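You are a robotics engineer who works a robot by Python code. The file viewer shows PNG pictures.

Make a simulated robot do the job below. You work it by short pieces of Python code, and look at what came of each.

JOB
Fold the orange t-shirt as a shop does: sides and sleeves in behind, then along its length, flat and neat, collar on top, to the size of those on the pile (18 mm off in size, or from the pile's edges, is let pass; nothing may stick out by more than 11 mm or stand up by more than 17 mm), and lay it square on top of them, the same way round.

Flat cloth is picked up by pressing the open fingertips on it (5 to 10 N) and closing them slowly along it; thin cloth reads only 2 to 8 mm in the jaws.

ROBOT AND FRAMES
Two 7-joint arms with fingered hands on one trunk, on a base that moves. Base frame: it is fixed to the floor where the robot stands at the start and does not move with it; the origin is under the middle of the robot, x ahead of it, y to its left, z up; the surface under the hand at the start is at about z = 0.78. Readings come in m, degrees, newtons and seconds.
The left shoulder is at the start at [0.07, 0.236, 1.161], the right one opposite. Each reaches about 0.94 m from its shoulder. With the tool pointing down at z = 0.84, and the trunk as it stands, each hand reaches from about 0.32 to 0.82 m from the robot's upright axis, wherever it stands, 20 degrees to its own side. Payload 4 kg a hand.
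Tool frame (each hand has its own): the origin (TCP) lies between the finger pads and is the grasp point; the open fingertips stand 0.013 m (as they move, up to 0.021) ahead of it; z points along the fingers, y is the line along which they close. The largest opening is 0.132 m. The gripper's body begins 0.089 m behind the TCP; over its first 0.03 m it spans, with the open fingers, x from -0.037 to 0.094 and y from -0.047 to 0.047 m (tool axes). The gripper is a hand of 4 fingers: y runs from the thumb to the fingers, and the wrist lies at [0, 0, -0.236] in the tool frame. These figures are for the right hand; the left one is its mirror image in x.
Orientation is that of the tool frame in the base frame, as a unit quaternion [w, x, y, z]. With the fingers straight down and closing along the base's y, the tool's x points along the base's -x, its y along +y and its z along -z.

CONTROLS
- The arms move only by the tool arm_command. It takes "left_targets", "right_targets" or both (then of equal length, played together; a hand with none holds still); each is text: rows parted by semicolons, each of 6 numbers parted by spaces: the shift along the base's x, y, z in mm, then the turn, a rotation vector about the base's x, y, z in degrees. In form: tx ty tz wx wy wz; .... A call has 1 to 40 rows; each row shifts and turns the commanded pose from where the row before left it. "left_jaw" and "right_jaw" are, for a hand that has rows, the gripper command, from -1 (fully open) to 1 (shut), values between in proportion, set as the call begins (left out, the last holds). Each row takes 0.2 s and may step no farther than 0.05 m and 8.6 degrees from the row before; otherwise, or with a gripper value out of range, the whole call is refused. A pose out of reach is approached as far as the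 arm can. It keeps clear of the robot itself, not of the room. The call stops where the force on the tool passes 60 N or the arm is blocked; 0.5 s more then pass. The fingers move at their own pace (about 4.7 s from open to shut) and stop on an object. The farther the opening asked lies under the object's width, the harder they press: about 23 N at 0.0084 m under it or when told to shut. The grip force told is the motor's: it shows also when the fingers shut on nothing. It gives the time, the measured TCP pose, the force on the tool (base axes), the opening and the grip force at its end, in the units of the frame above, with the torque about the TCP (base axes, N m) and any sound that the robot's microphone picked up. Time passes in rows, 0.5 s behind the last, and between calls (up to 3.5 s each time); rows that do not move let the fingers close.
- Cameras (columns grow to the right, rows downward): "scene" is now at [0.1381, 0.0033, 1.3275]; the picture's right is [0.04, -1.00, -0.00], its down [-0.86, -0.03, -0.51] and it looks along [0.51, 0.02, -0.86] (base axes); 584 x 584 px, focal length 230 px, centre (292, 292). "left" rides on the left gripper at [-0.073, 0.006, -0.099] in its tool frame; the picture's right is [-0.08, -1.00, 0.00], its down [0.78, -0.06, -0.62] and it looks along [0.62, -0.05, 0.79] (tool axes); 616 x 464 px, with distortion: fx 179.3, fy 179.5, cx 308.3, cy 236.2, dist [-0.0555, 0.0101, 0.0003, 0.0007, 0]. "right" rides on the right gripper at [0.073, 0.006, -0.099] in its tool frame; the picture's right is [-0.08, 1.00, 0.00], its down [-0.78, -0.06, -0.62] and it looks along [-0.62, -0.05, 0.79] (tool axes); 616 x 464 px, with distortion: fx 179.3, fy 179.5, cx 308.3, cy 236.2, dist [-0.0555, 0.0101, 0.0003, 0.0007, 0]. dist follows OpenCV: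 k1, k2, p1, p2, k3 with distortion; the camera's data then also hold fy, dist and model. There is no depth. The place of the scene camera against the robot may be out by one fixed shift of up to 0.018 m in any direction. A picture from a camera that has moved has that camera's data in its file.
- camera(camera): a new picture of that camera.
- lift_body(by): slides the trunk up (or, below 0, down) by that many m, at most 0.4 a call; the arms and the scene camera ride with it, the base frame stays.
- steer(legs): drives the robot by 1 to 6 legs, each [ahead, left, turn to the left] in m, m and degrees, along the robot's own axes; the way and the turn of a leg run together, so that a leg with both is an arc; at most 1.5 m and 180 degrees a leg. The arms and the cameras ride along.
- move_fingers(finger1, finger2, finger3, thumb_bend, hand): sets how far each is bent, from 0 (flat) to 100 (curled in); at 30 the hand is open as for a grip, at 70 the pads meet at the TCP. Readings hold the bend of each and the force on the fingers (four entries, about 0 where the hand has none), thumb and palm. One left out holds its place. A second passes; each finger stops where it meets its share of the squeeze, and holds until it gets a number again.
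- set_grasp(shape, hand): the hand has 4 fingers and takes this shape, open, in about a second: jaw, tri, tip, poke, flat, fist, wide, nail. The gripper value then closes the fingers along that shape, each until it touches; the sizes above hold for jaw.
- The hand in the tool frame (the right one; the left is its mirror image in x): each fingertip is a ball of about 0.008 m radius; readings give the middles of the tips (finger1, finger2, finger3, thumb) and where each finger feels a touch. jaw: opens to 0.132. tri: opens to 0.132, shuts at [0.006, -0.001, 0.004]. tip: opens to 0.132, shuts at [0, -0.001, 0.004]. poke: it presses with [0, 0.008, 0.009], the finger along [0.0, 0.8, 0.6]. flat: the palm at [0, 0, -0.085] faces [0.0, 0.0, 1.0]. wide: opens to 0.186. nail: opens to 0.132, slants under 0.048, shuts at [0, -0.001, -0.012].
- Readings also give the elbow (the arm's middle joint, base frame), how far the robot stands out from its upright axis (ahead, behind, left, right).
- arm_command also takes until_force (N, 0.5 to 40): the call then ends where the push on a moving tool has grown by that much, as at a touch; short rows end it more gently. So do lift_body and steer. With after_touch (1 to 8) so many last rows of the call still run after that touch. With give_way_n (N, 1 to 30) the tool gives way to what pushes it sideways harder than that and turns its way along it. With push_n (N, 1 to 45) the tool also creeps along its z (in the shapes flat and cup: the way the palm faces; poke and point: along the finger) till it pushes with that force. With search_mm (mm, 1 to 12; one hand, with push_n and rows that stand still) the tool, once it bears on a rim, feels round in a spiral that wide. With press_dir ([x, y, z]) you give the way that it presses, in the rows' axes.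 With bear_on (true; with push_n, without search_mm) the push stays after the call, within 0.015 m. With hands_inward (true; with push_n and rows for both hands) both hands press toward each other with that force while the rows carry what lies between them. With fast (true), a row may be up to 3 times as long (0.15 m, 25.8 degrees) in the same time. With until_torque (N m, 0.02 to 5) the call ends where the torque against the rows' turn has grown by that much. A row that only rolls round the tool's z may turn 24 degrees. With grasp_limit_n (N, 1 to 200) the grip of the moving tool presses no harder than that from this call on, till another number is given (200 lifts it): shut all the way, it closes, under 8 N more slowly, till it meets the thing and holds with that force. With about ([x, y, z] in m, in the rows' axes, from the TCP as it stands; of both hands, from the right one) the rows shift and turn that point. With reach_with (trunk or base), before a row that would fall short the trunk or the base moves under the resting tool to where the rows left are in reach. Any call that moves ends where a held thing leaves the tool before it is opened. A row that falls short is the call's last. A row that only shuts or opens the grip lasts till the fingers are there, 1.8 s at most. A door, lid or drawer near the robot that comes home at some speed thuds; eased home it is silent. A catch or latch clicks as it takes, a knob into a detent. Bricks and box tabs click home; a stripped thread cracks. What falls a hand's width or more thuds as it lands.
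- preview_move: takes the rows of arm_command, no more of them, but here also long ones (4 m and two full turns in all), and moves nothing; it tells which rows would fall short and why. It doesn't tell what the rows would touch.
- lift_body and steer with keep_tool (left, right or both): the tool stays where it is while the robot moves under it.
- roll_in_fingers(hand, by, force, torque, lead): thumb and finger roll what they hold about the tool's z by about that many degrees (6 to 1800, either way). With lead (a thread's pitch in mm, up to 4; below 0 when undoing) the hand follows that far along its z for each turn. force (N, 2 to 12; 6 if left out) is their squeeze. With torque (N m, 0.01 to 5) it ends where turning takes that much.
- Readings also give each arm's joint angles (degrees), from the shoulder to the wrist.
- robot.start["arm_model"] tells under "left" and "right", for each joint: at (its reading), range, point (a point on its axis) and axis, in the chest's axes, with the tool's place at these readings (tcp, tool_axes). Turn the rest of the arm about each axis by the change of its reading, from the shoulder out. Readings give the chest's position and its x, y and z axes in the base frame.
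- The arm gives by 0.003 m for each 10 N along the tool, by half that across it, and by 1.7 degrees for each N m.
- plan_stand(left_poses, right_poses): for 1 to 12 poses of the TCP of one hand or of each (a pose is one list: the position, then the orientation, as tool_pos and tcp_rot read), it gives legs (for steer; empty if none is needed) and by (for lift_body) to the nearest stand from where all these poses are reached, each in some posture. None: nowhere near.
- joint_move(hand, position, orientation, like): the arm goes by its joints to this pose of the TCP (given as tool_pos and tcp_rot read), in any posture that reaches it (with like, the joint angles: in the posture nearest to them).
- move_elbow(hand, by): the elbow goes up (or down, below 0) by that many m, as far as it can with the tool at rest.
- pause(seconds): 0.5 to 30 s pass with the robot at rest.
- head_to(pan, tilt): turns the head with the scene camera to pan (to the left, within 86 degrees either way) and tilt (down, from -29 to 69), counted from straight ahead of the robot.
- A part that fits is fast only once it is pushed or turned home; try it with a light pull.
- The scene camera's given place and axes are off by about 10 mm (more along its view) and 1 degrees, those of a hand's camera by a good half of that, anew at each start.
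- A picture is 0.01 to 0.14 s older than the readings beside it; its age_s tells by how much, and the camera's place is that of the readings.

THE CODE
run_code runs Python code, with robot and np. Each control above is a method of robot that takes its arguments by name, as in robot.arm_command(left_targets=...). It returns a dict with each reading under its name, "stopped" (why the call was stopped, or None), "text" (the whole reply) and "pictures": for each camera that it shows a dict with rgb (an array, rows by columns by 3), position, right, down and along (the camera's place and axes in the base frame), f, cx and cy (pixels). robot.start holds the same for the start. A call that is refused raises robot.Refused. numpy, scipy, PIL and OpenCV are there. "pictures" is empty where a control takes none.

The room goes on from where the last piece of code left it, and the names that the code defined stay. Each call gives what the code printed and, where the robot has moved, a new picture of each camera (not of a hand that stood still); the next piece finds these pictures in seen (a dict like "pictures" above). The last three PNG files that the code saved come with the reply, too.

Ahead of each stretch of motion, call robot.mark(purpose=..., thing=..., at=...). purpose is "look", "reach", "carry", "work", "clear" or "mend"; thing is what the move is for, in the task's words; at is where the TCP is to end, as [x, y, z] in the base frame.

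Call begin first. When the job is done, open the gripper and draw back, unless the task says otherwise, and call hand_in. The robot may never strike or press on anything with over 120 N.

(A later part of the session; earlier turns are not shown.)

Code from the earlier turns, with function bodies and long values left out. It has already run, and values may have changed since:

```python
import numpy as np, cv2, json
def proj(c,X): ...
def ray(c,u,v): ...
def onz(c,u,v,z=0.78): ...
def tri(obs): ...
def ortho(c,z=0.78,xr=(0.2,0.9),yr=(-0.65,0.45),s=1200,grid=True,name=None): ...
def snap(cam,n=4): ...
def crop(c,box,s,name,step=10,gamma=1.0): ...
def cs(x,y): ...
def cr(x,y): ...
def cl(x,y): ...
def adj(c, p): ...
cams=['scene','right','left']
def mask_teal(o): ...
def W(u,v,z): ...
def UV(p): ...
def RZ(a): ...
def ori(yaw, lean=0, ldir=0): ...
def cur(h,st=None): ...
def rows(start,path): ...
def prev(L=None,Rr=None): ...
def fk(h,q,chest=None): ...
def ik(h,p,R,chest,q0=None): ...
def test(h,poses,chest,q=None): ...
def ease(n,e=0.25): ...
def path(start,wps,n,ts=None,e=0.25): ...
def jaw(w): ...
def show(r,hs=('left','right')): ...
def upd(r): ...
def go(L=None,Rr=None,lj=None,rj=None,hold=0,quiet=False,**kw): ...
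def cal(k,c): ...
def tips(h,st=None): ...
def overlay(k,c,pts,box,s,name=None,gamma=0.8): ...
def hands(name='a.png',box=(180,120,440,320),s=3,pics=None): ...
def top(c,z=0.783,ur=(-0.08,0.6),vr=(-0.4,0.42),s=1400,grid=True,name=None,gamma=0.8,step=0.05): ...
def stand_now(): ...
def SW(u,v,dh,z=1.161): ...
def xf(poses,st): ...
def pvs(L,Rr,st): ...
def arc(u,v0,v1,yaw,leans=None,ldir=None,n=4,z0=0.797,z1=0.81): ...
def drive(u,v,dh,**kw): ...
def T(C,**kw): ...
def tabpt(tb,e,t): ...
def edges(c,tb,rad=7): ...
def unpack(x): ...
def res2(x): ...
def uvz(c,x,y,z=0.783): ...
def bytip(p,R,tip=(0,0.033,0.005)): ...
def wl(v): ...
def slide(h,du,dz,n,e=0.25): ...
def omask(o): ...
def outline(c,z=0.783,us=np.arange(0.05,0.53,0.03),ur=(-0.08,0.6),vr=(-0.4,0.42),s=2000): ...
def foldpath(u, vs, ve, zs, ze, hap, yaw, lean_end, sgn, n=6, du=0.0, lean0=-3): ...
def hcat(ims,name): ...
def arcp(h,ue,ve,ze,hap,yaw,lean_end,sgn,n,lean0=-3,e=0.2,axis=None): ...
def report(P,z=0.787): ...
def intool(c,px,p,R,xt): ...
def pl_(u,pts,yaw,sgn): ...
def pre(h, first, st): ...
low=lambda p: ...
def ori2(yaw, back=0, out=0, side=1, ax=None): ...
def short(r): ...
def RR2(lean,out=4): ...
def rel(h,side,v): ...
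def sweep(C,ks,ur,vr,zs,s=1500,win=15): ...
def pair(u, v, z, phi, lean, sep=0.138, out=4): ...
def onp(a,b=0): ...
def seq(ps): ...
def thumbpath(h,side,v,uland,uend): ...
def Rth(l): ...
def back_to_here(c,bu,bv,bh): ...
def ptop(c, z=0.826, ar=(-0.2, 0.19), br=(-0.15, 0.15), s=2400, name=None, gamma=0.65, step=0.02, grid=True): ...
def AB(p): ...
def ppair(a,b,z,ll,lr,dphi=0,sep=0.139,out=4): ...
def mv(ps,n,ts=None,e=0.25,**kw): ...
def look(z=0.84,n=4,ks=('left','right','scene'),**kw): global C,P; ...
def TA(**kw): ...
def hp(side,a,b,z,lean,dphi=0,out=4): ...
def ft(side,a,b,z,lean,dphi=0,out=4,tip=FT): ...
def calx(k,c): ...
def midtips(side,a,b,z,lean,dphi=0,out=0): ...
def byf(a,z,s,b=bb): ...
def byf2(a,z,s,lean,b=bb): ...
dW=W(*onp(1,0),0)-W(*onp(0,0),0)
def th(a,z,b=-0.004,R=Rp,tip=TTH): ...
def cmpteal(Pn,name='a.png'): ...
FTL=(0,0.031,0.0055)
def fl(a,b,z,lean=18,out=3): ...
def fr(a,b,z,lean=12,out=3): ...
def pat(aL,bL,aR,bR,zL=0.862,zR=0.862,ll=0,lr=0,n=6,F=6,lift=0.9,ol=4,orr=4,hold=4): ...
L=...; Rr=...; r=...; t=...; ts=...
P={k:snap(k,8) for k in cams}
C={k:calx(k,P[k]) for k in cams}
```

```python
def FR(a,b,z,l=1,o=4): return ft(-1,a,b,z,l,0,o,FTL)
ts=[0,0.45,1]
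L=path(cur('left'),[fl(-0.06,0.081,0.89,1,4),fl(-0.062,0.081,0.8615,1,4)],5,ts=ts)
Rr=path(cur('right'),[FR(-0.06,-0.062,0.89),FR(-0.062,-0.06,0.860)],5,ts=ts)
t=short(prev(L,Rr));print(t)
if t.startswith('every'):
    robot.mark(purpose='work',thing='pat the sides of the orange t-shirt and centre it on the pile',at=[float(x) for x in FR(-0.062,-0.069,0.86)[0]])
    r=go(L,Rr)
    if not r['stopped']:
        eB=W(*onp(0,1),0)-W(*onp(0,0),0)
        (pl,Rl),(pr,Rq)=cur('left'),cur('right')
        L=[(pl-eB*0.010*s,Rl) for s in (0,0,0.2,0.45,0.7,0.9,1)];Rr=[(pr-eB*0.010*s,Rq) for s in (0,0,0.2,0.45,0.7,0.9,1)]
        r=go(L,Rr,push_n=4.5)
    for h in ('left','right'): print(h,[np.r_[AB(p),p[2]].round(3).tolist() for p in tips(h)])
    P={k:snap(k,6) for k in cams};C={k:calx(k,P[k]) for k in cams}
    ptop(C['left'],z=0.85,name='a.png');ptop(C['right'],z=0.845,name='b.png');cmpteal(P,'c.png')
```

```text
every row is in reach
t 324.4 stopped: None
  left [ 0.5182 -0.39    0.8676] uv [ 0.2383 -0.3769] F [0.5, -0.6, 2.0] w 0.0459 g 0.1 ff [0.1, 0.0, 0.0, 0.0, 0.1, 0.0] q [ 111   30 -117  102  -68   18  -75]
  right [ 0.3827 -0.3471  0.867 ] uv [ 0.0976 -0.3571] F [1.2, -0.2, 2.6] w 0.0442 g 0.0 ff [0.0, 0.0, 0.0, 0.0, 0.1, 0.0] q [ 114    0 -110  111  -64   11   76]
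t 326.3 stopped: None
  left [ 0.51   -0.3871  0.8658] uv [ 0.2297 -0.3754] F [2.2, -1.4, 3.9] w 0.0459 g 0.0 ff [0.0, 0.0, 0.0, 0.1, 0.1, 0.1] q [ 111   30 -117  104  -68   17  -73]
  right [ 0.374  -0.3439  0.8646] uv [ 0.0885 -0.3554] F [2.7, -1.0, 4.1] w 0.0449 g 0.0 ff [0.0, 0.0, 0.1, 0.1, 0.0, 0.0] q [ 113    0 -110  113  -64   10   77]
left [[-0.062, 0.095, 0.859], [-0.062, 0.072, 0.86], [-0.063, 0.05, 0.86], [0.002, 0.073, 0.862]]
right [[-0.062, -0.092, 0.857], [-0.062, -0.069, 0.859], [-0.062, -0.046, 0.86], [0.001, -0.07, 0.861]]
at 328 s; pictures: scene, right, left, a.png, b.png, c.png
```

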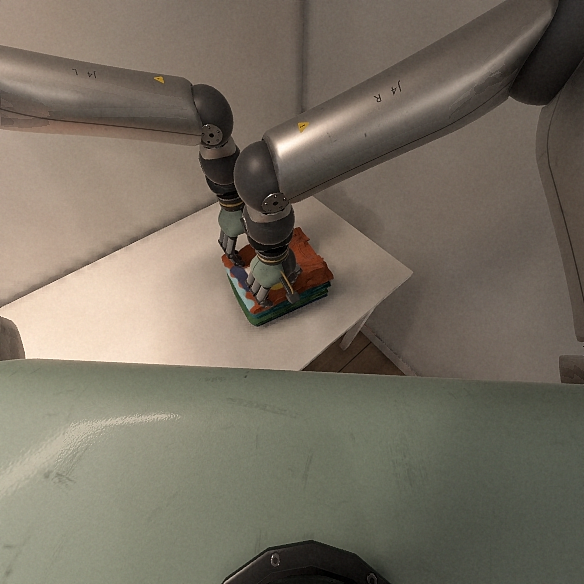

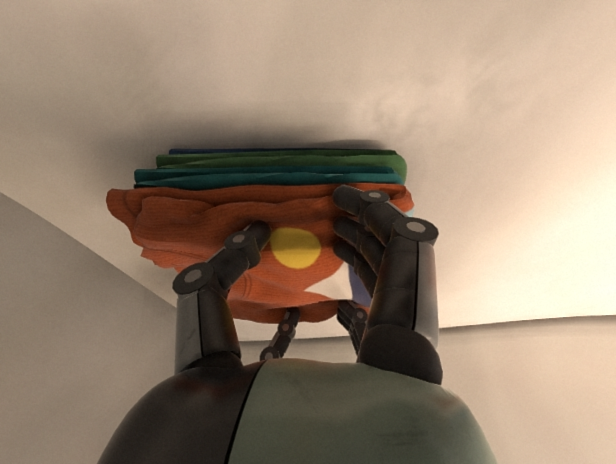

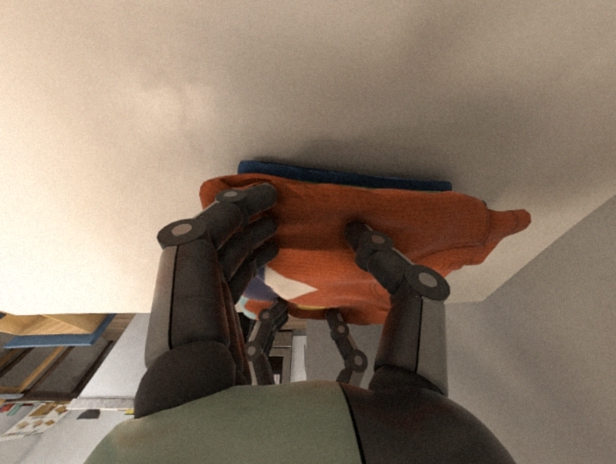

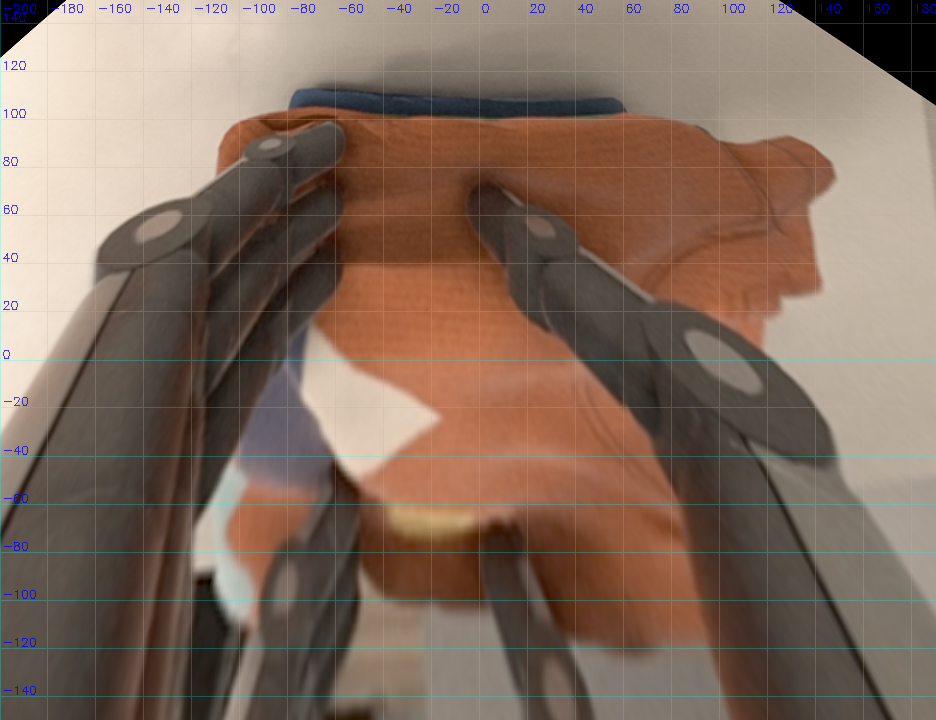

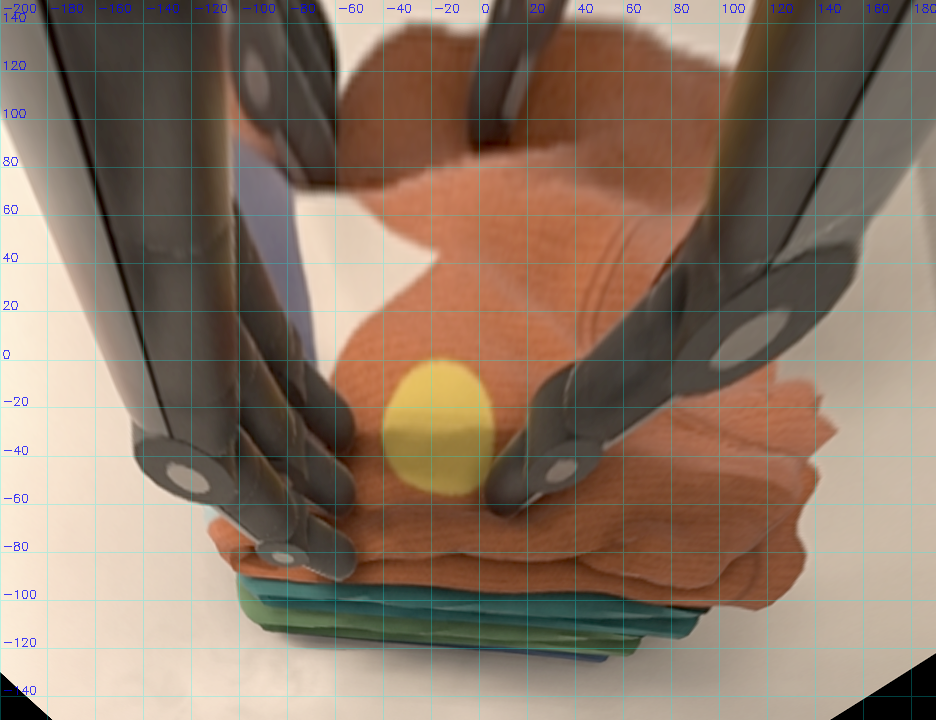

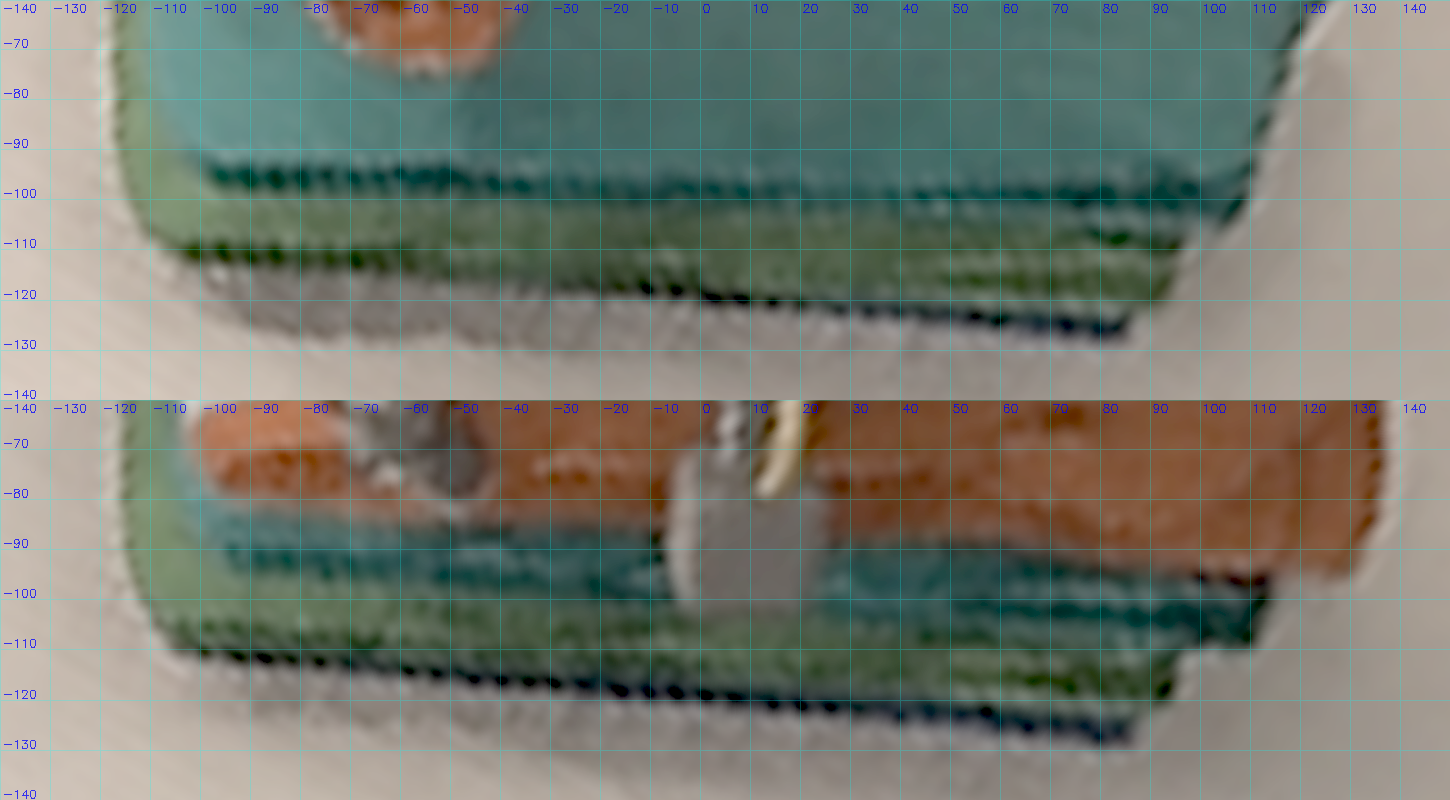

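```python
ts=[0,0.25,0.55,0.75,1]
L=path(cur('left'),[fl(-0.061,0.072,0.885,1,4),fl(-0.01,0.076,0.898,1,4),fl(0.018,0.078,0.885,1,4),fl(0.02,0.078,0.8605,1,4)],11,ts=ts,e=0.12)
Rr=path(cur('right'),[FR(-0.061,-0.069,0.885),FR(0.0,-0.068,0.898),FR(0.031,-0.066,0.885),FR(0.033,-0.066,0.8595)],11,ts=ts,e=0.12)
t=short(prev(L,Rr));print(t)
if t.startswith('every'):
    robot.mark(purpose='work',thing='pat the shoulders of the orange t-shirt flat',at=[float(x) for x in Rr[-1][0]])
    r=go(L,Rr)
    if not r['stopped']:
        (pl,Rl),(pr,Rq)=cur('left'),cur('right')
        ss=(0,0,0.3,0.6,0.9,1,1,1)
        L=[(pl-eB*0.005*s+dW*0.003*s,Rl) for s in ss];Rr=[(pr-eB*0.003*s+dW*0.003*s,Rq) for s in ss]
        r=go(L,Rr,push_n=7)
    for h in ('left','right'): print(h,[np.r_[AB(p),p[2]].round(3).tolist() for p in tips(h)])
    if not r['stopped']:
        ts=[0,0.3,1]
        L=path(cur('left'),[fl(0.022,0.074,0.895,1,4),fl(-0.085,0.03,0.925,1,2)],9,ts=ts)
        Rr=path(cur('right'),[FR(0.036,-0.069,0.895),FR(0.14,-0.135,0.96,0,0)],9,ts=ts)
        t=short(prev(L,Rr));print(t)
        if t.startswith('every'): r=go(L,Rr)
    P={k:snap(k,10) for k in cams};C={k:calx(k,P[k]) for k in cams};PE=P
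    ptop(C['left'],z=0.86,name='a.png');ptop(C['right'],z=0.86,name='b.png');ptop(C['scene'],z=0.86,name='c.png')
```

```text
every row is in reach
t 330.5 stopped: None
  left [ 0.4887 -0.4674  0.8661] uv [ 0.2221 -0.4581] F [0.5, -0.1, 1.9] w 0.0459 g 0.2 ff [0.1, 0.1, 0.1, 0.1, 0.0, 0.0] q [ 108   16 -116   86  -68   22  -76]
  right [ 0.3471 -0.4359  0.866 ] uv [ 0.0772 -0.4506] F [0.2, 0.0, 2.6] w 0.0465 g 0.1 ff [0.0, 0.0, 0.1, 0.0, 0.0, 0.0] q [ 114   13 -115  113  -63   10   64]
t 332.6 stopped: None
  left [ 0.4844 -0.4679  0.8636] uv [ 0.2179 -0.4593] F [4.2, 0.0, 6.3] w 0.0462 g 0.1 ff [0.0, 0.0, 0.0, 0.0, 0.1, 0.0] q [ 108   16 -116   86  -69   22  -75]
  right [ 0.3454 -0.4365  0.8637] uv [ 0.0756 -0.4515] F [2.9, 0.8, 5.9] w 0.0475 g 0.0 ff [0.1, 0.0, 0.0, 0.0, 0.1, 0.0] q [ 113   13 -115  113  -63   10   64]
left [[0.022, 0.095, 0.857], [0.022, 0.072, 0.858], [0.023, 0.05, 0.86], [0.085, 0.072, 0.86]]
right [[0.034, -0.092, 0.858], [0.035, -0.069, 0.858], [0.035, -0.045, 0.86], [0.098, -0.068, 0.861]]
every row is in reach
t 335.7 stopped: None
  left [ 0.4743 -0.3536  0.929 ] uv [ 0.189  -0.3483] F [0.2, -0.7, 0.1] w 0.0455 g 0.0 ff [0.0, 0.0, 0.0, 0.1, 0.0, 0.0] q [ 120   33 -113  116  -71   21  -63]
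  right [ 0.249  -0.5186  0.9635] uv [-0.0058 -0.5484] F [0.9, -0.1, 0.4] w 0.0469 g 0.0 ff [0.1, 0.1, 0.0, 0.0, 0.0, 0.1] q [ 127   32 -115  119  -72   24   49]
at 336 s; pictures: scene, right, left, a.png, b.png, c.png
```

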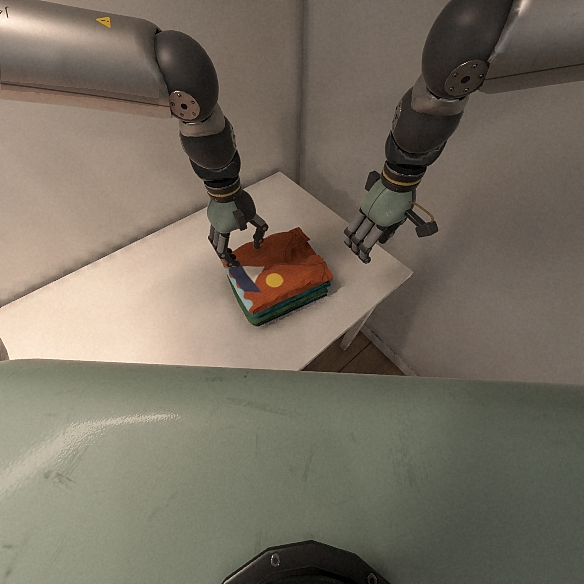

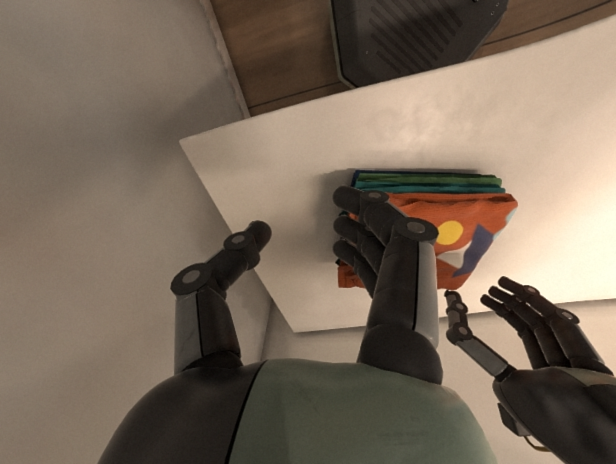

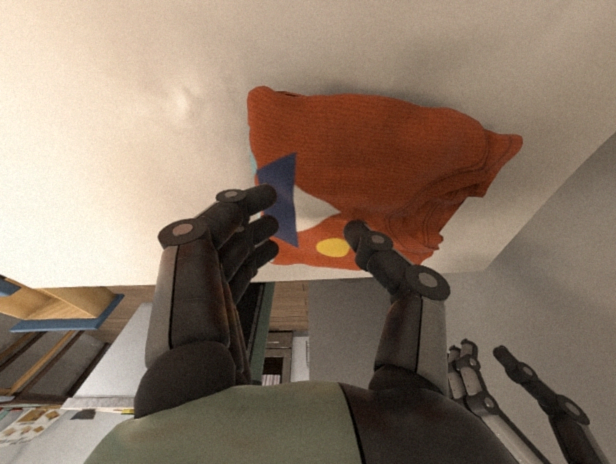

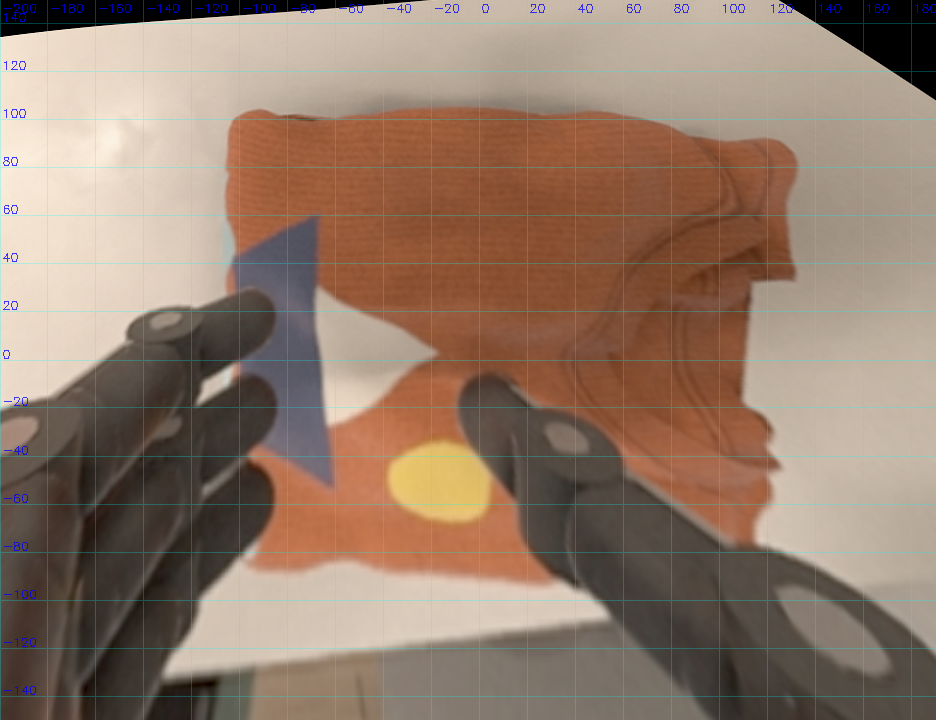

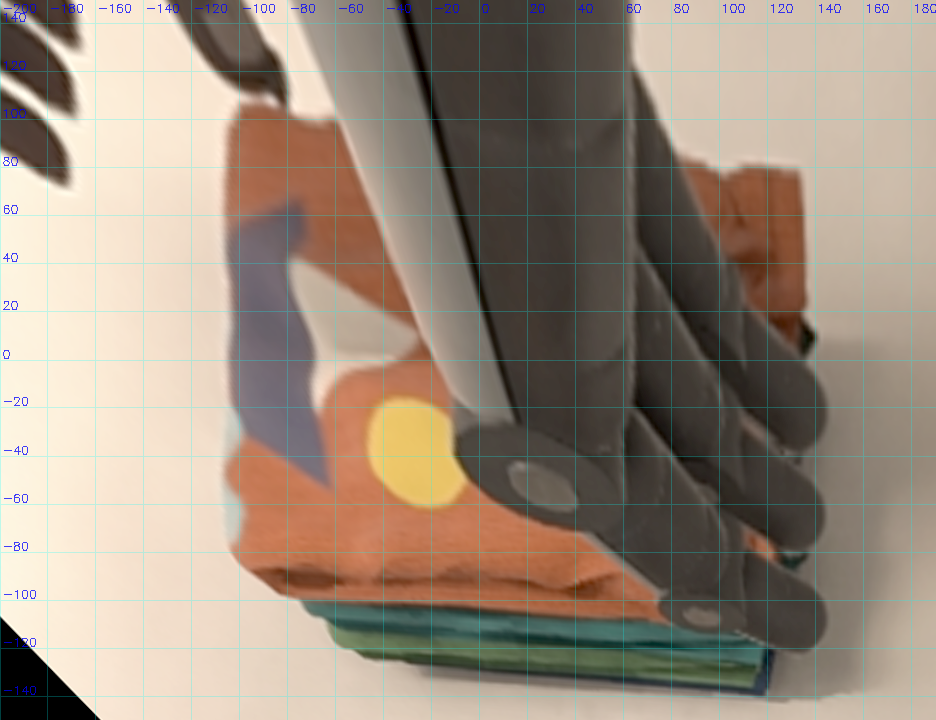

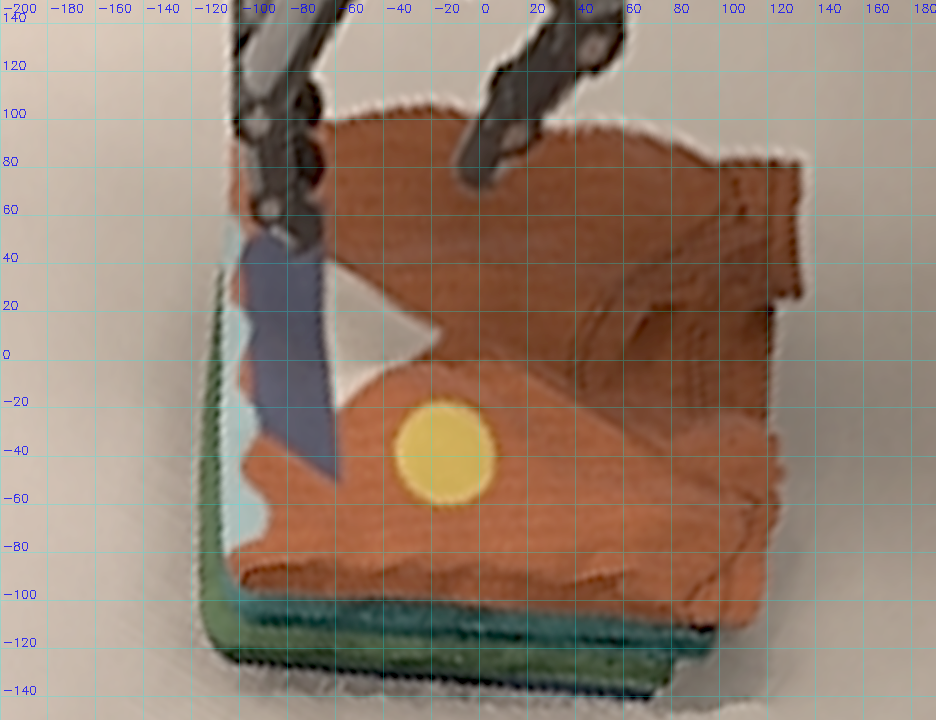

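```python
def pix(k,a,b,z=0.86): return tuple(proj(C[k],W(*onp(a/1000,b/1000),z)))
def TO(**kw): return TA(**{k:pix(k,*v) for k,v in kw.items()})
print('hull near tip',TO(left=(-60.5,-54),right=(-62.5,-53),scene=(-58,-51.5)))
print('hull far tip',TO(left=(-66.5,60),right=(-73,67)))
print('sail far base',TO(left=(-68,31),right=(-79,43),scene=(-65,42)))
print('sail tip',TO(left=(-16.5,2.5),scene=(-15.5,10)))
print('sun',TO(left=(-16.5,-50.5),right=(-25,-38.5),scene=(-14,-39)))
print('far flap end',TO(left=(131.5,33.5),scene=(135,25),right=(136,17)))
print('far hem corner',TO(left=(130,86),scene=(135,83),right=(134,78)))
print('near collar pt',TO(left=(125.5,-45),scene=(127,-46)))
print('far collar pt',TO(left=(117,48),scene=(119,50)))
print('neck bottom',TO(left=(34,2),scene=(38,0)))
print('far fold corner',TO(left=(-98,102),right=(-99,106)))
for k in cams: print(k,AB(C[k]['position']).round(3),np.round(C[k]['position'][2],3))
crop(P['left'],(230,70,540,290),4,'a.png',gamma=0.6)
crop(P['scene'],(210,215,345,335),8,'b.png',gamma=0.55)
crop(P['right'],(320,150,530,300),5,'c.png',gamma=0.6)
```

```text
hull near tip (array([-0.0598, -0.0533,  0.8618]), [array([0.5, 0.6]), array([-0.9,  0.6]), array([-0.4,  0.5])])
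hull far tip (array([-0.067 ,  0.0609,  0.8646]), [array([-0.7,  0.5]), array([-0.4,  0.1])])
sail far base (array([-0.0677,  0.034 ,  0.8688]), [array([-0. ,  1.1]), array([-1. ,  0.7]), array([-0.3,  0.5])])
sail tip (array([-0.0175,  0.006 ,  0.8656]), [array([0.5, 0.1]), array([-0.2,  0.1])])
sun (array([-0.0175, -0.0442,  0.8675]), [array([0.8, 0.6]), array([-0.6,  0.3]), array([-0.5,  0.5])])
far flap end (array([0.1374, 0.0291, 0.8529]), [array([-2.8,  0.8]), array([-0.3,  0.5]), array([-1.4,  1.7])])
far hem corner (array([0.1348, 0.0849, 0.8564]), [array([-0. ,  0.8]), array([-0.4,  0.6]), array([-0.7,  0.6])])
near collar pt (array([ 0.127 , -0.0458,  0.8593]), [array([0.4, 0.1]), array([-0.1,  0.1])])
far collar pt (array([0.1175, 0.0485, 0.8609]), [array([1.3, 0. ]), array([-0.2,  0.3])])
neck bottom (array([0.037 , 0.0006, 0.8581]), [array([1.5, 0.3]), array([-0.4,  0.5])])
far fold corner (array([-0.0969,  0.1025,  0.8622]), [array([ 0.8, -0.6]), array([ 0.4, -0.1])])
scene [-0.135 -0.33 ] 1.336
right [ 0.164 -0.21 ] 1.066
left [-0.062  0.106] 1.022
at 336 s; pictures: a.png, b.png, c.png
```

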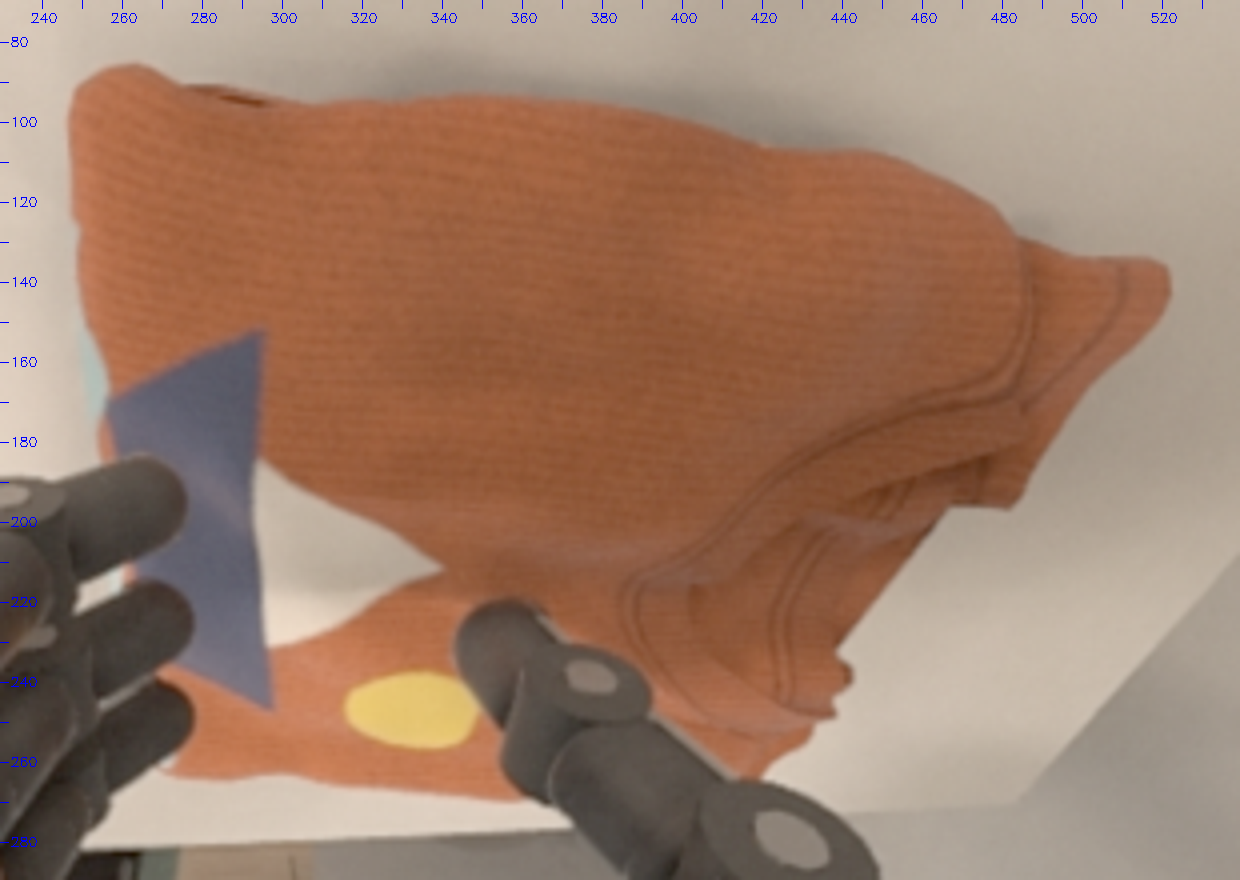

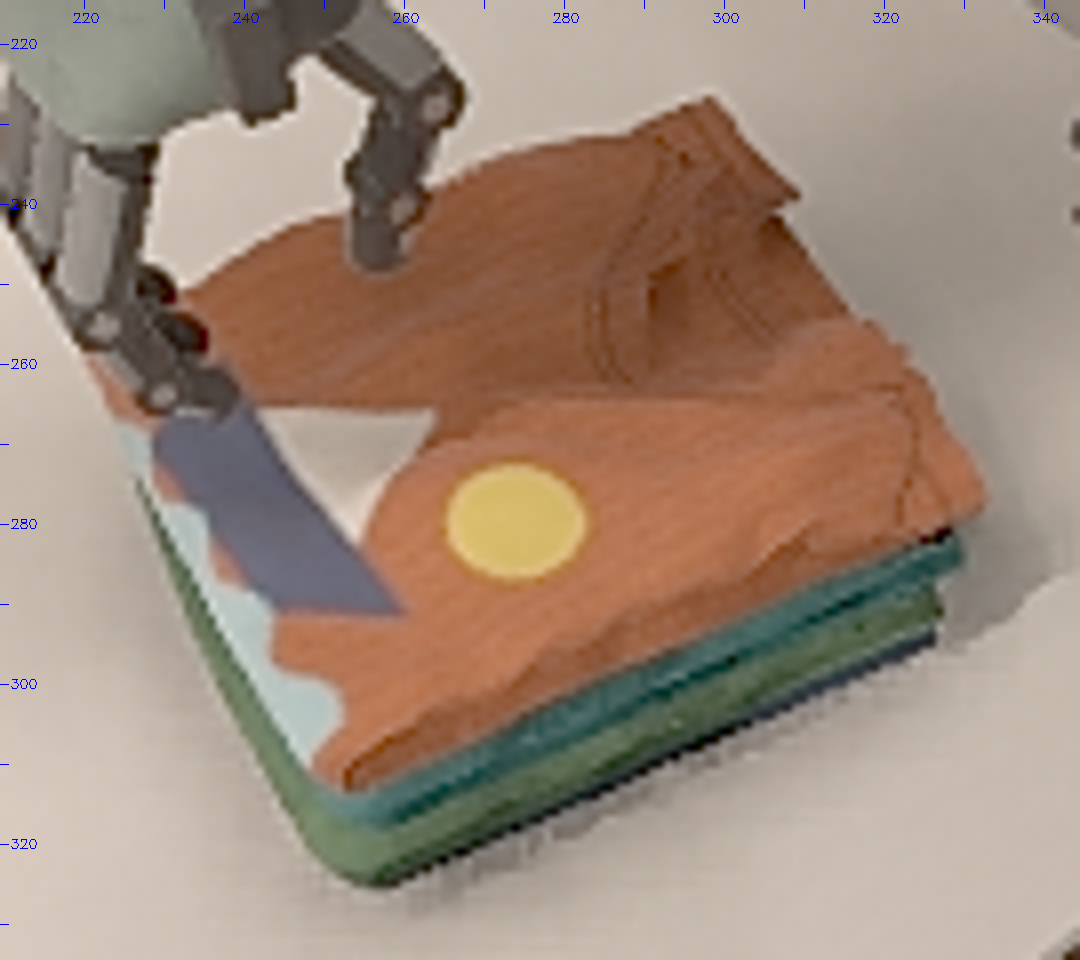

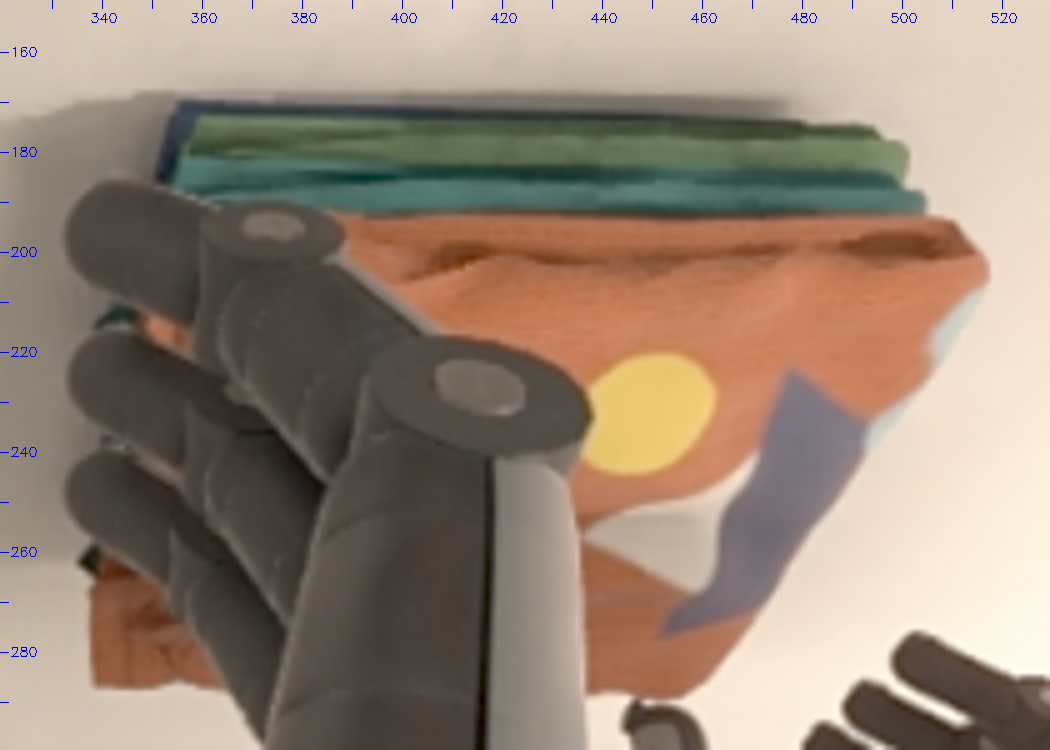

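```python
L=path(cur('left'),[fl(-0.087,0.012,0.89,1,0),fl(-0.087,0.01,0.859,1,0)],5)
TT8=(0,-0.049,0.004)
def lt(a,b,z,lean=-13): return bytip(W(*onp(a,b),z),hp(1,0,0,0,lean,0,0)[1],TT8)
wp=[fl(-0.085,0.012,0.89,1,0),lt(0.07,0.05,0.905,-6),lt(0.127,0.064,0.885),lt(0.128,0.064,0.857)]
L2=path(L[-1],wp,13,ts=[0,0.18,0.55,0.8,1],e=0.15)
t=short(prev(L+L2+[lt(0.116,0.064,0.853)],None));print(t)
if t.startswith('every'):
    robot.mark(purpose='work',thing='pat the middle of the fold of the orange t-shirt',at=[float(x) for x in L[-1][0]])
    r=go(L,None)
    if not r['stopped']: r=go([],None,hold=7,push_n=7)
    print([np.r_[AB(p),p[2]].round(3).tolist() for p in tips('left')])
    if not r['stopped']:
        robot.mark(purpose='work',thing='tuck in the hem flap of the orange t-shirt',at=[float(x) for x in lt(0.116,0.064,0.853)[0]])
        L2=path(cur('left'),wp,13,ts=[0,0.18,0.55,0.8,1],e=0.15)
        r=go(L2,None,lj=jaw(0.08))
    print([np.r_[AB(p),p[2]].round(3).tolist() for p in tips('left')])
    P={k:snap(k,6) for k in cams};C={k:calx(k,P[k]) for k in cams}
    ptop(C['left'],z=0.852,name='a.png');ptop(C['right'],z=0.852,name='b.png');ptop(C['scene'],z=0.855,name='c.png')
```

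```text
every row is in reach
t 337.2 stopped: None
  left [ 0.4569 -0.3444  0.8658] uv [ 0.1703 -0.3421] F [0.6, -0.2, 2.8] w 0.0459 g 0.0 ff [0.0, 0.0, 0.1, 0.0, 0.0, 0.1] q [ 114   30 -117  120  -67   10  -58]
  right [ 0.2488 -0.5183  0.9629] uv [-0.006  -0.5482] F [0.4, 0.0, 0.2] w 0.0469 g 0.0 ff [0.0, 0.0, 0.1, 0.0, 0.1, 0.0] q [ 127   32 -115  119  -72   24   49]
t 338.7 stopped: None
  left [ 0.4571 -0.3446  0.8634] uv [ 0.1705 -0.3423] F [0.7, 0.3, 7.4] w 0.0462 g 0.0 ff [0.1, 0.1, 0.0, 0.0, 0.0, 0.0] q [ 114   30 -117  120  -67   10  -58]
  right [ 0.2488 -0.5183  0.9629] uv [-0.006  -0.5482] F [0.5, 0.0, 0.2] w 0.0469 g 0.0 ff [0.1, 0.0, 0.1, 0.1, 0.0, 0.0] q [ 127   32 -115  119  -72   24   49]
[[-0.087, 0.032, 0.858], [-0.087, 0.01, 0.858], [-0.089, -0.013, 0.858], [-0.024, 0.01, 0.861]]
t 342.4 stopped: None
  left [ 0.4678 -0.4912  0.8706] uv [ 0.2054 -0.4851] F [-0.1, -0.7, 0.5] w 0.0799 g 0.0 ff [0.1, 0.1, 0.0, 0.0, 0.0, 0.0] q [ 111   -5 -128   68  -74   37  -78]
  right [ 0.2486 -0.5191  0.9629] uv [-0.0061 -0.549 ] F [0.5, -0.2, 0.3] w 0.0469 g 0.0 ff [0.1, 0.0, 0.0, 0.0, 0.1, 0.0] q [ 127   32 -115  119  -72   24   49]
[[0.031, 0.088, 0.875], [0.032, 0.064, 0.876], [0.033, 0.041, 0.877], [0.128, 0.064, 0.857]]
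at 343 s; pictures: scene, left, a.png, b.png, c.png
```

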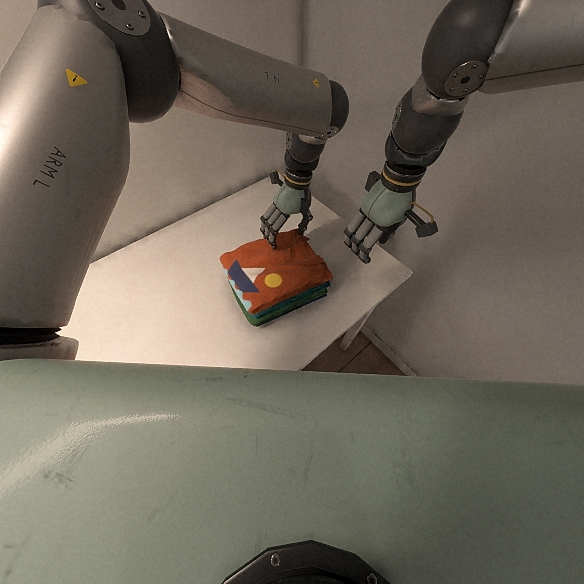

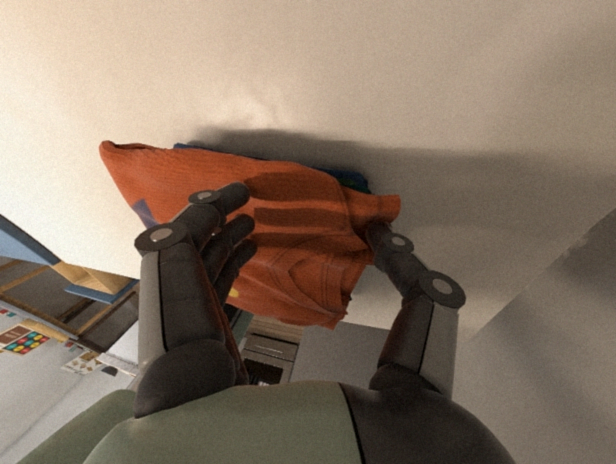

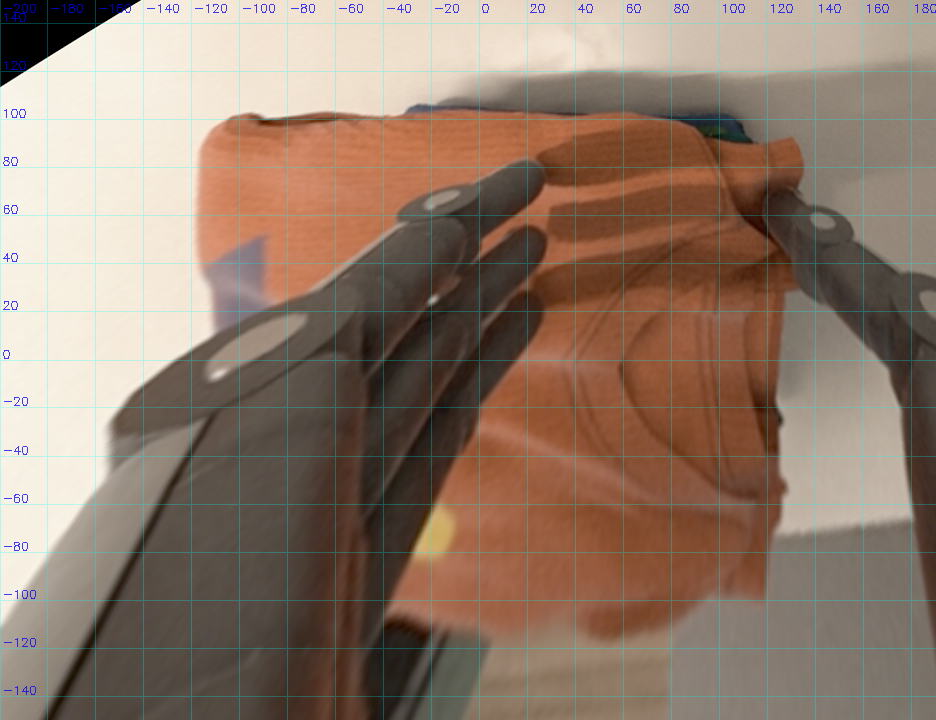

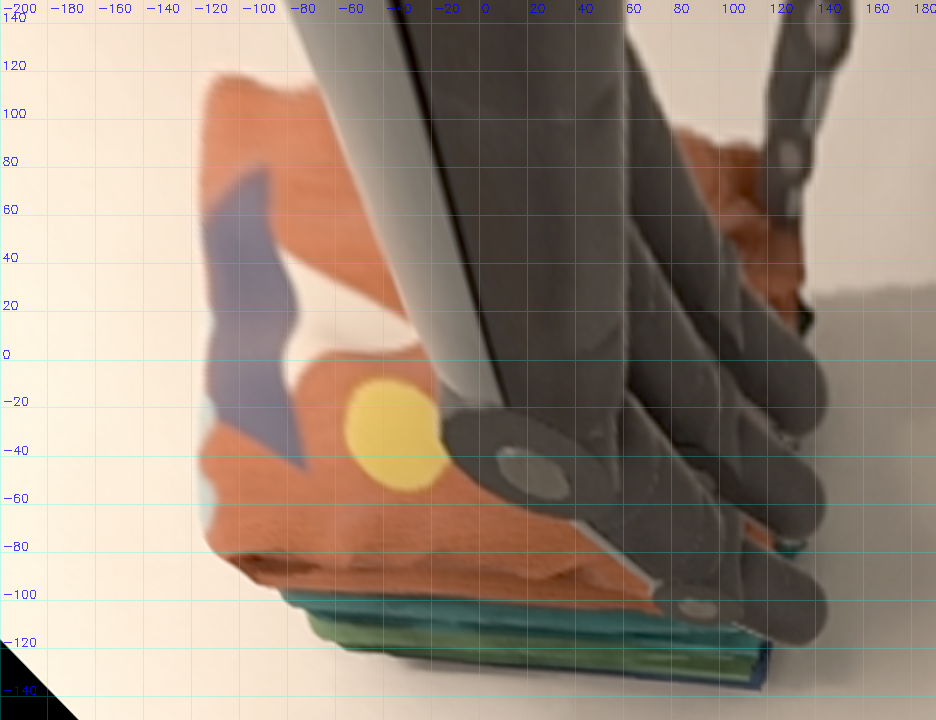

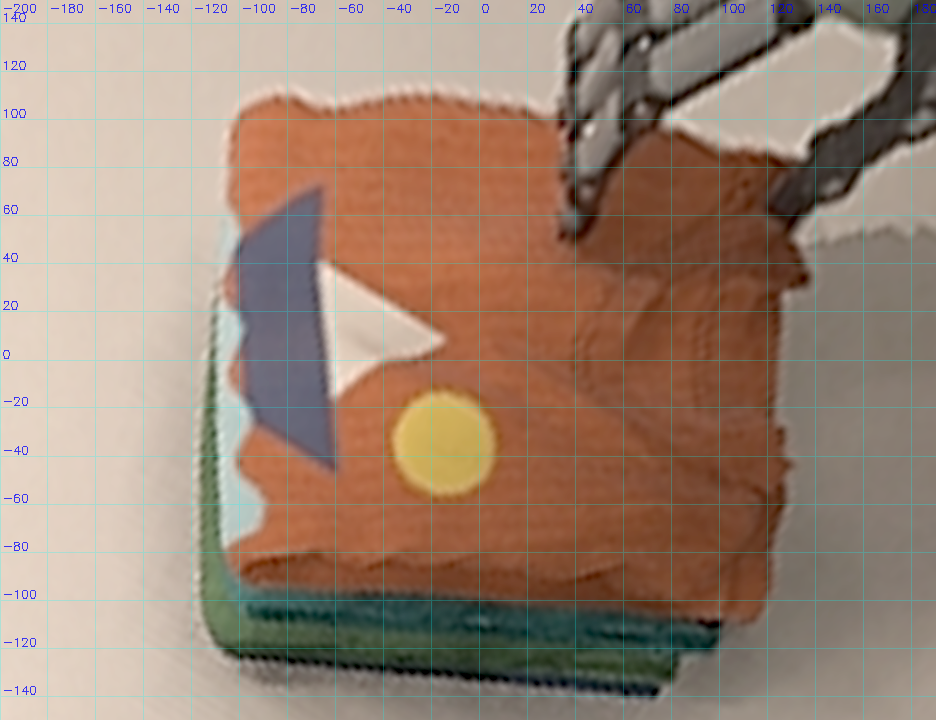

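```python
import inspect
print(cur('left'),cur('right'))
print(tips('left'))
P={k:snap(k,6) for k in cams};C={k:calx(k,P[k]) for k in cams}
from PIL import Image
Image.fromarray(P['left']['rgb']).resize((1232,928)).save('l.png')
Image.fromarray(P['scene']['rgb']).resize((1168,1168)).save('s.png')
Image.fromarray(P['right']['rgb']).resize((1232,928)).save('r.png')
```

```text
(array([ 0.4678, -0.4912,  0.8706]), Rotation.from_matrix(array([[-0.9526,  0.2968,  0.0667],
                            [ 0.3042,  0.9294,  0.2089],
                            [-0.    ,  0.2193, -0.9757]]))) (array([ 0.2486, -0.5191,  0.9629]), Rotation.from_matrix(array([[-0.9543,  0.2987,  0.0008],
                            [ 0.2987,  0.9543, -0.0082],
                            [-0.0032, -0.0076, -1.    ]])))
[[ 0.5051 -0.4512  0.8755]
 [ 0.4827 -0.4451  0.8759]
 [ 0.4605 -0.439   0.8768]
 [ 0.4529 -0.5366  0.8566]]
at 343 s; pictures: l.png, s.png, r.png
```

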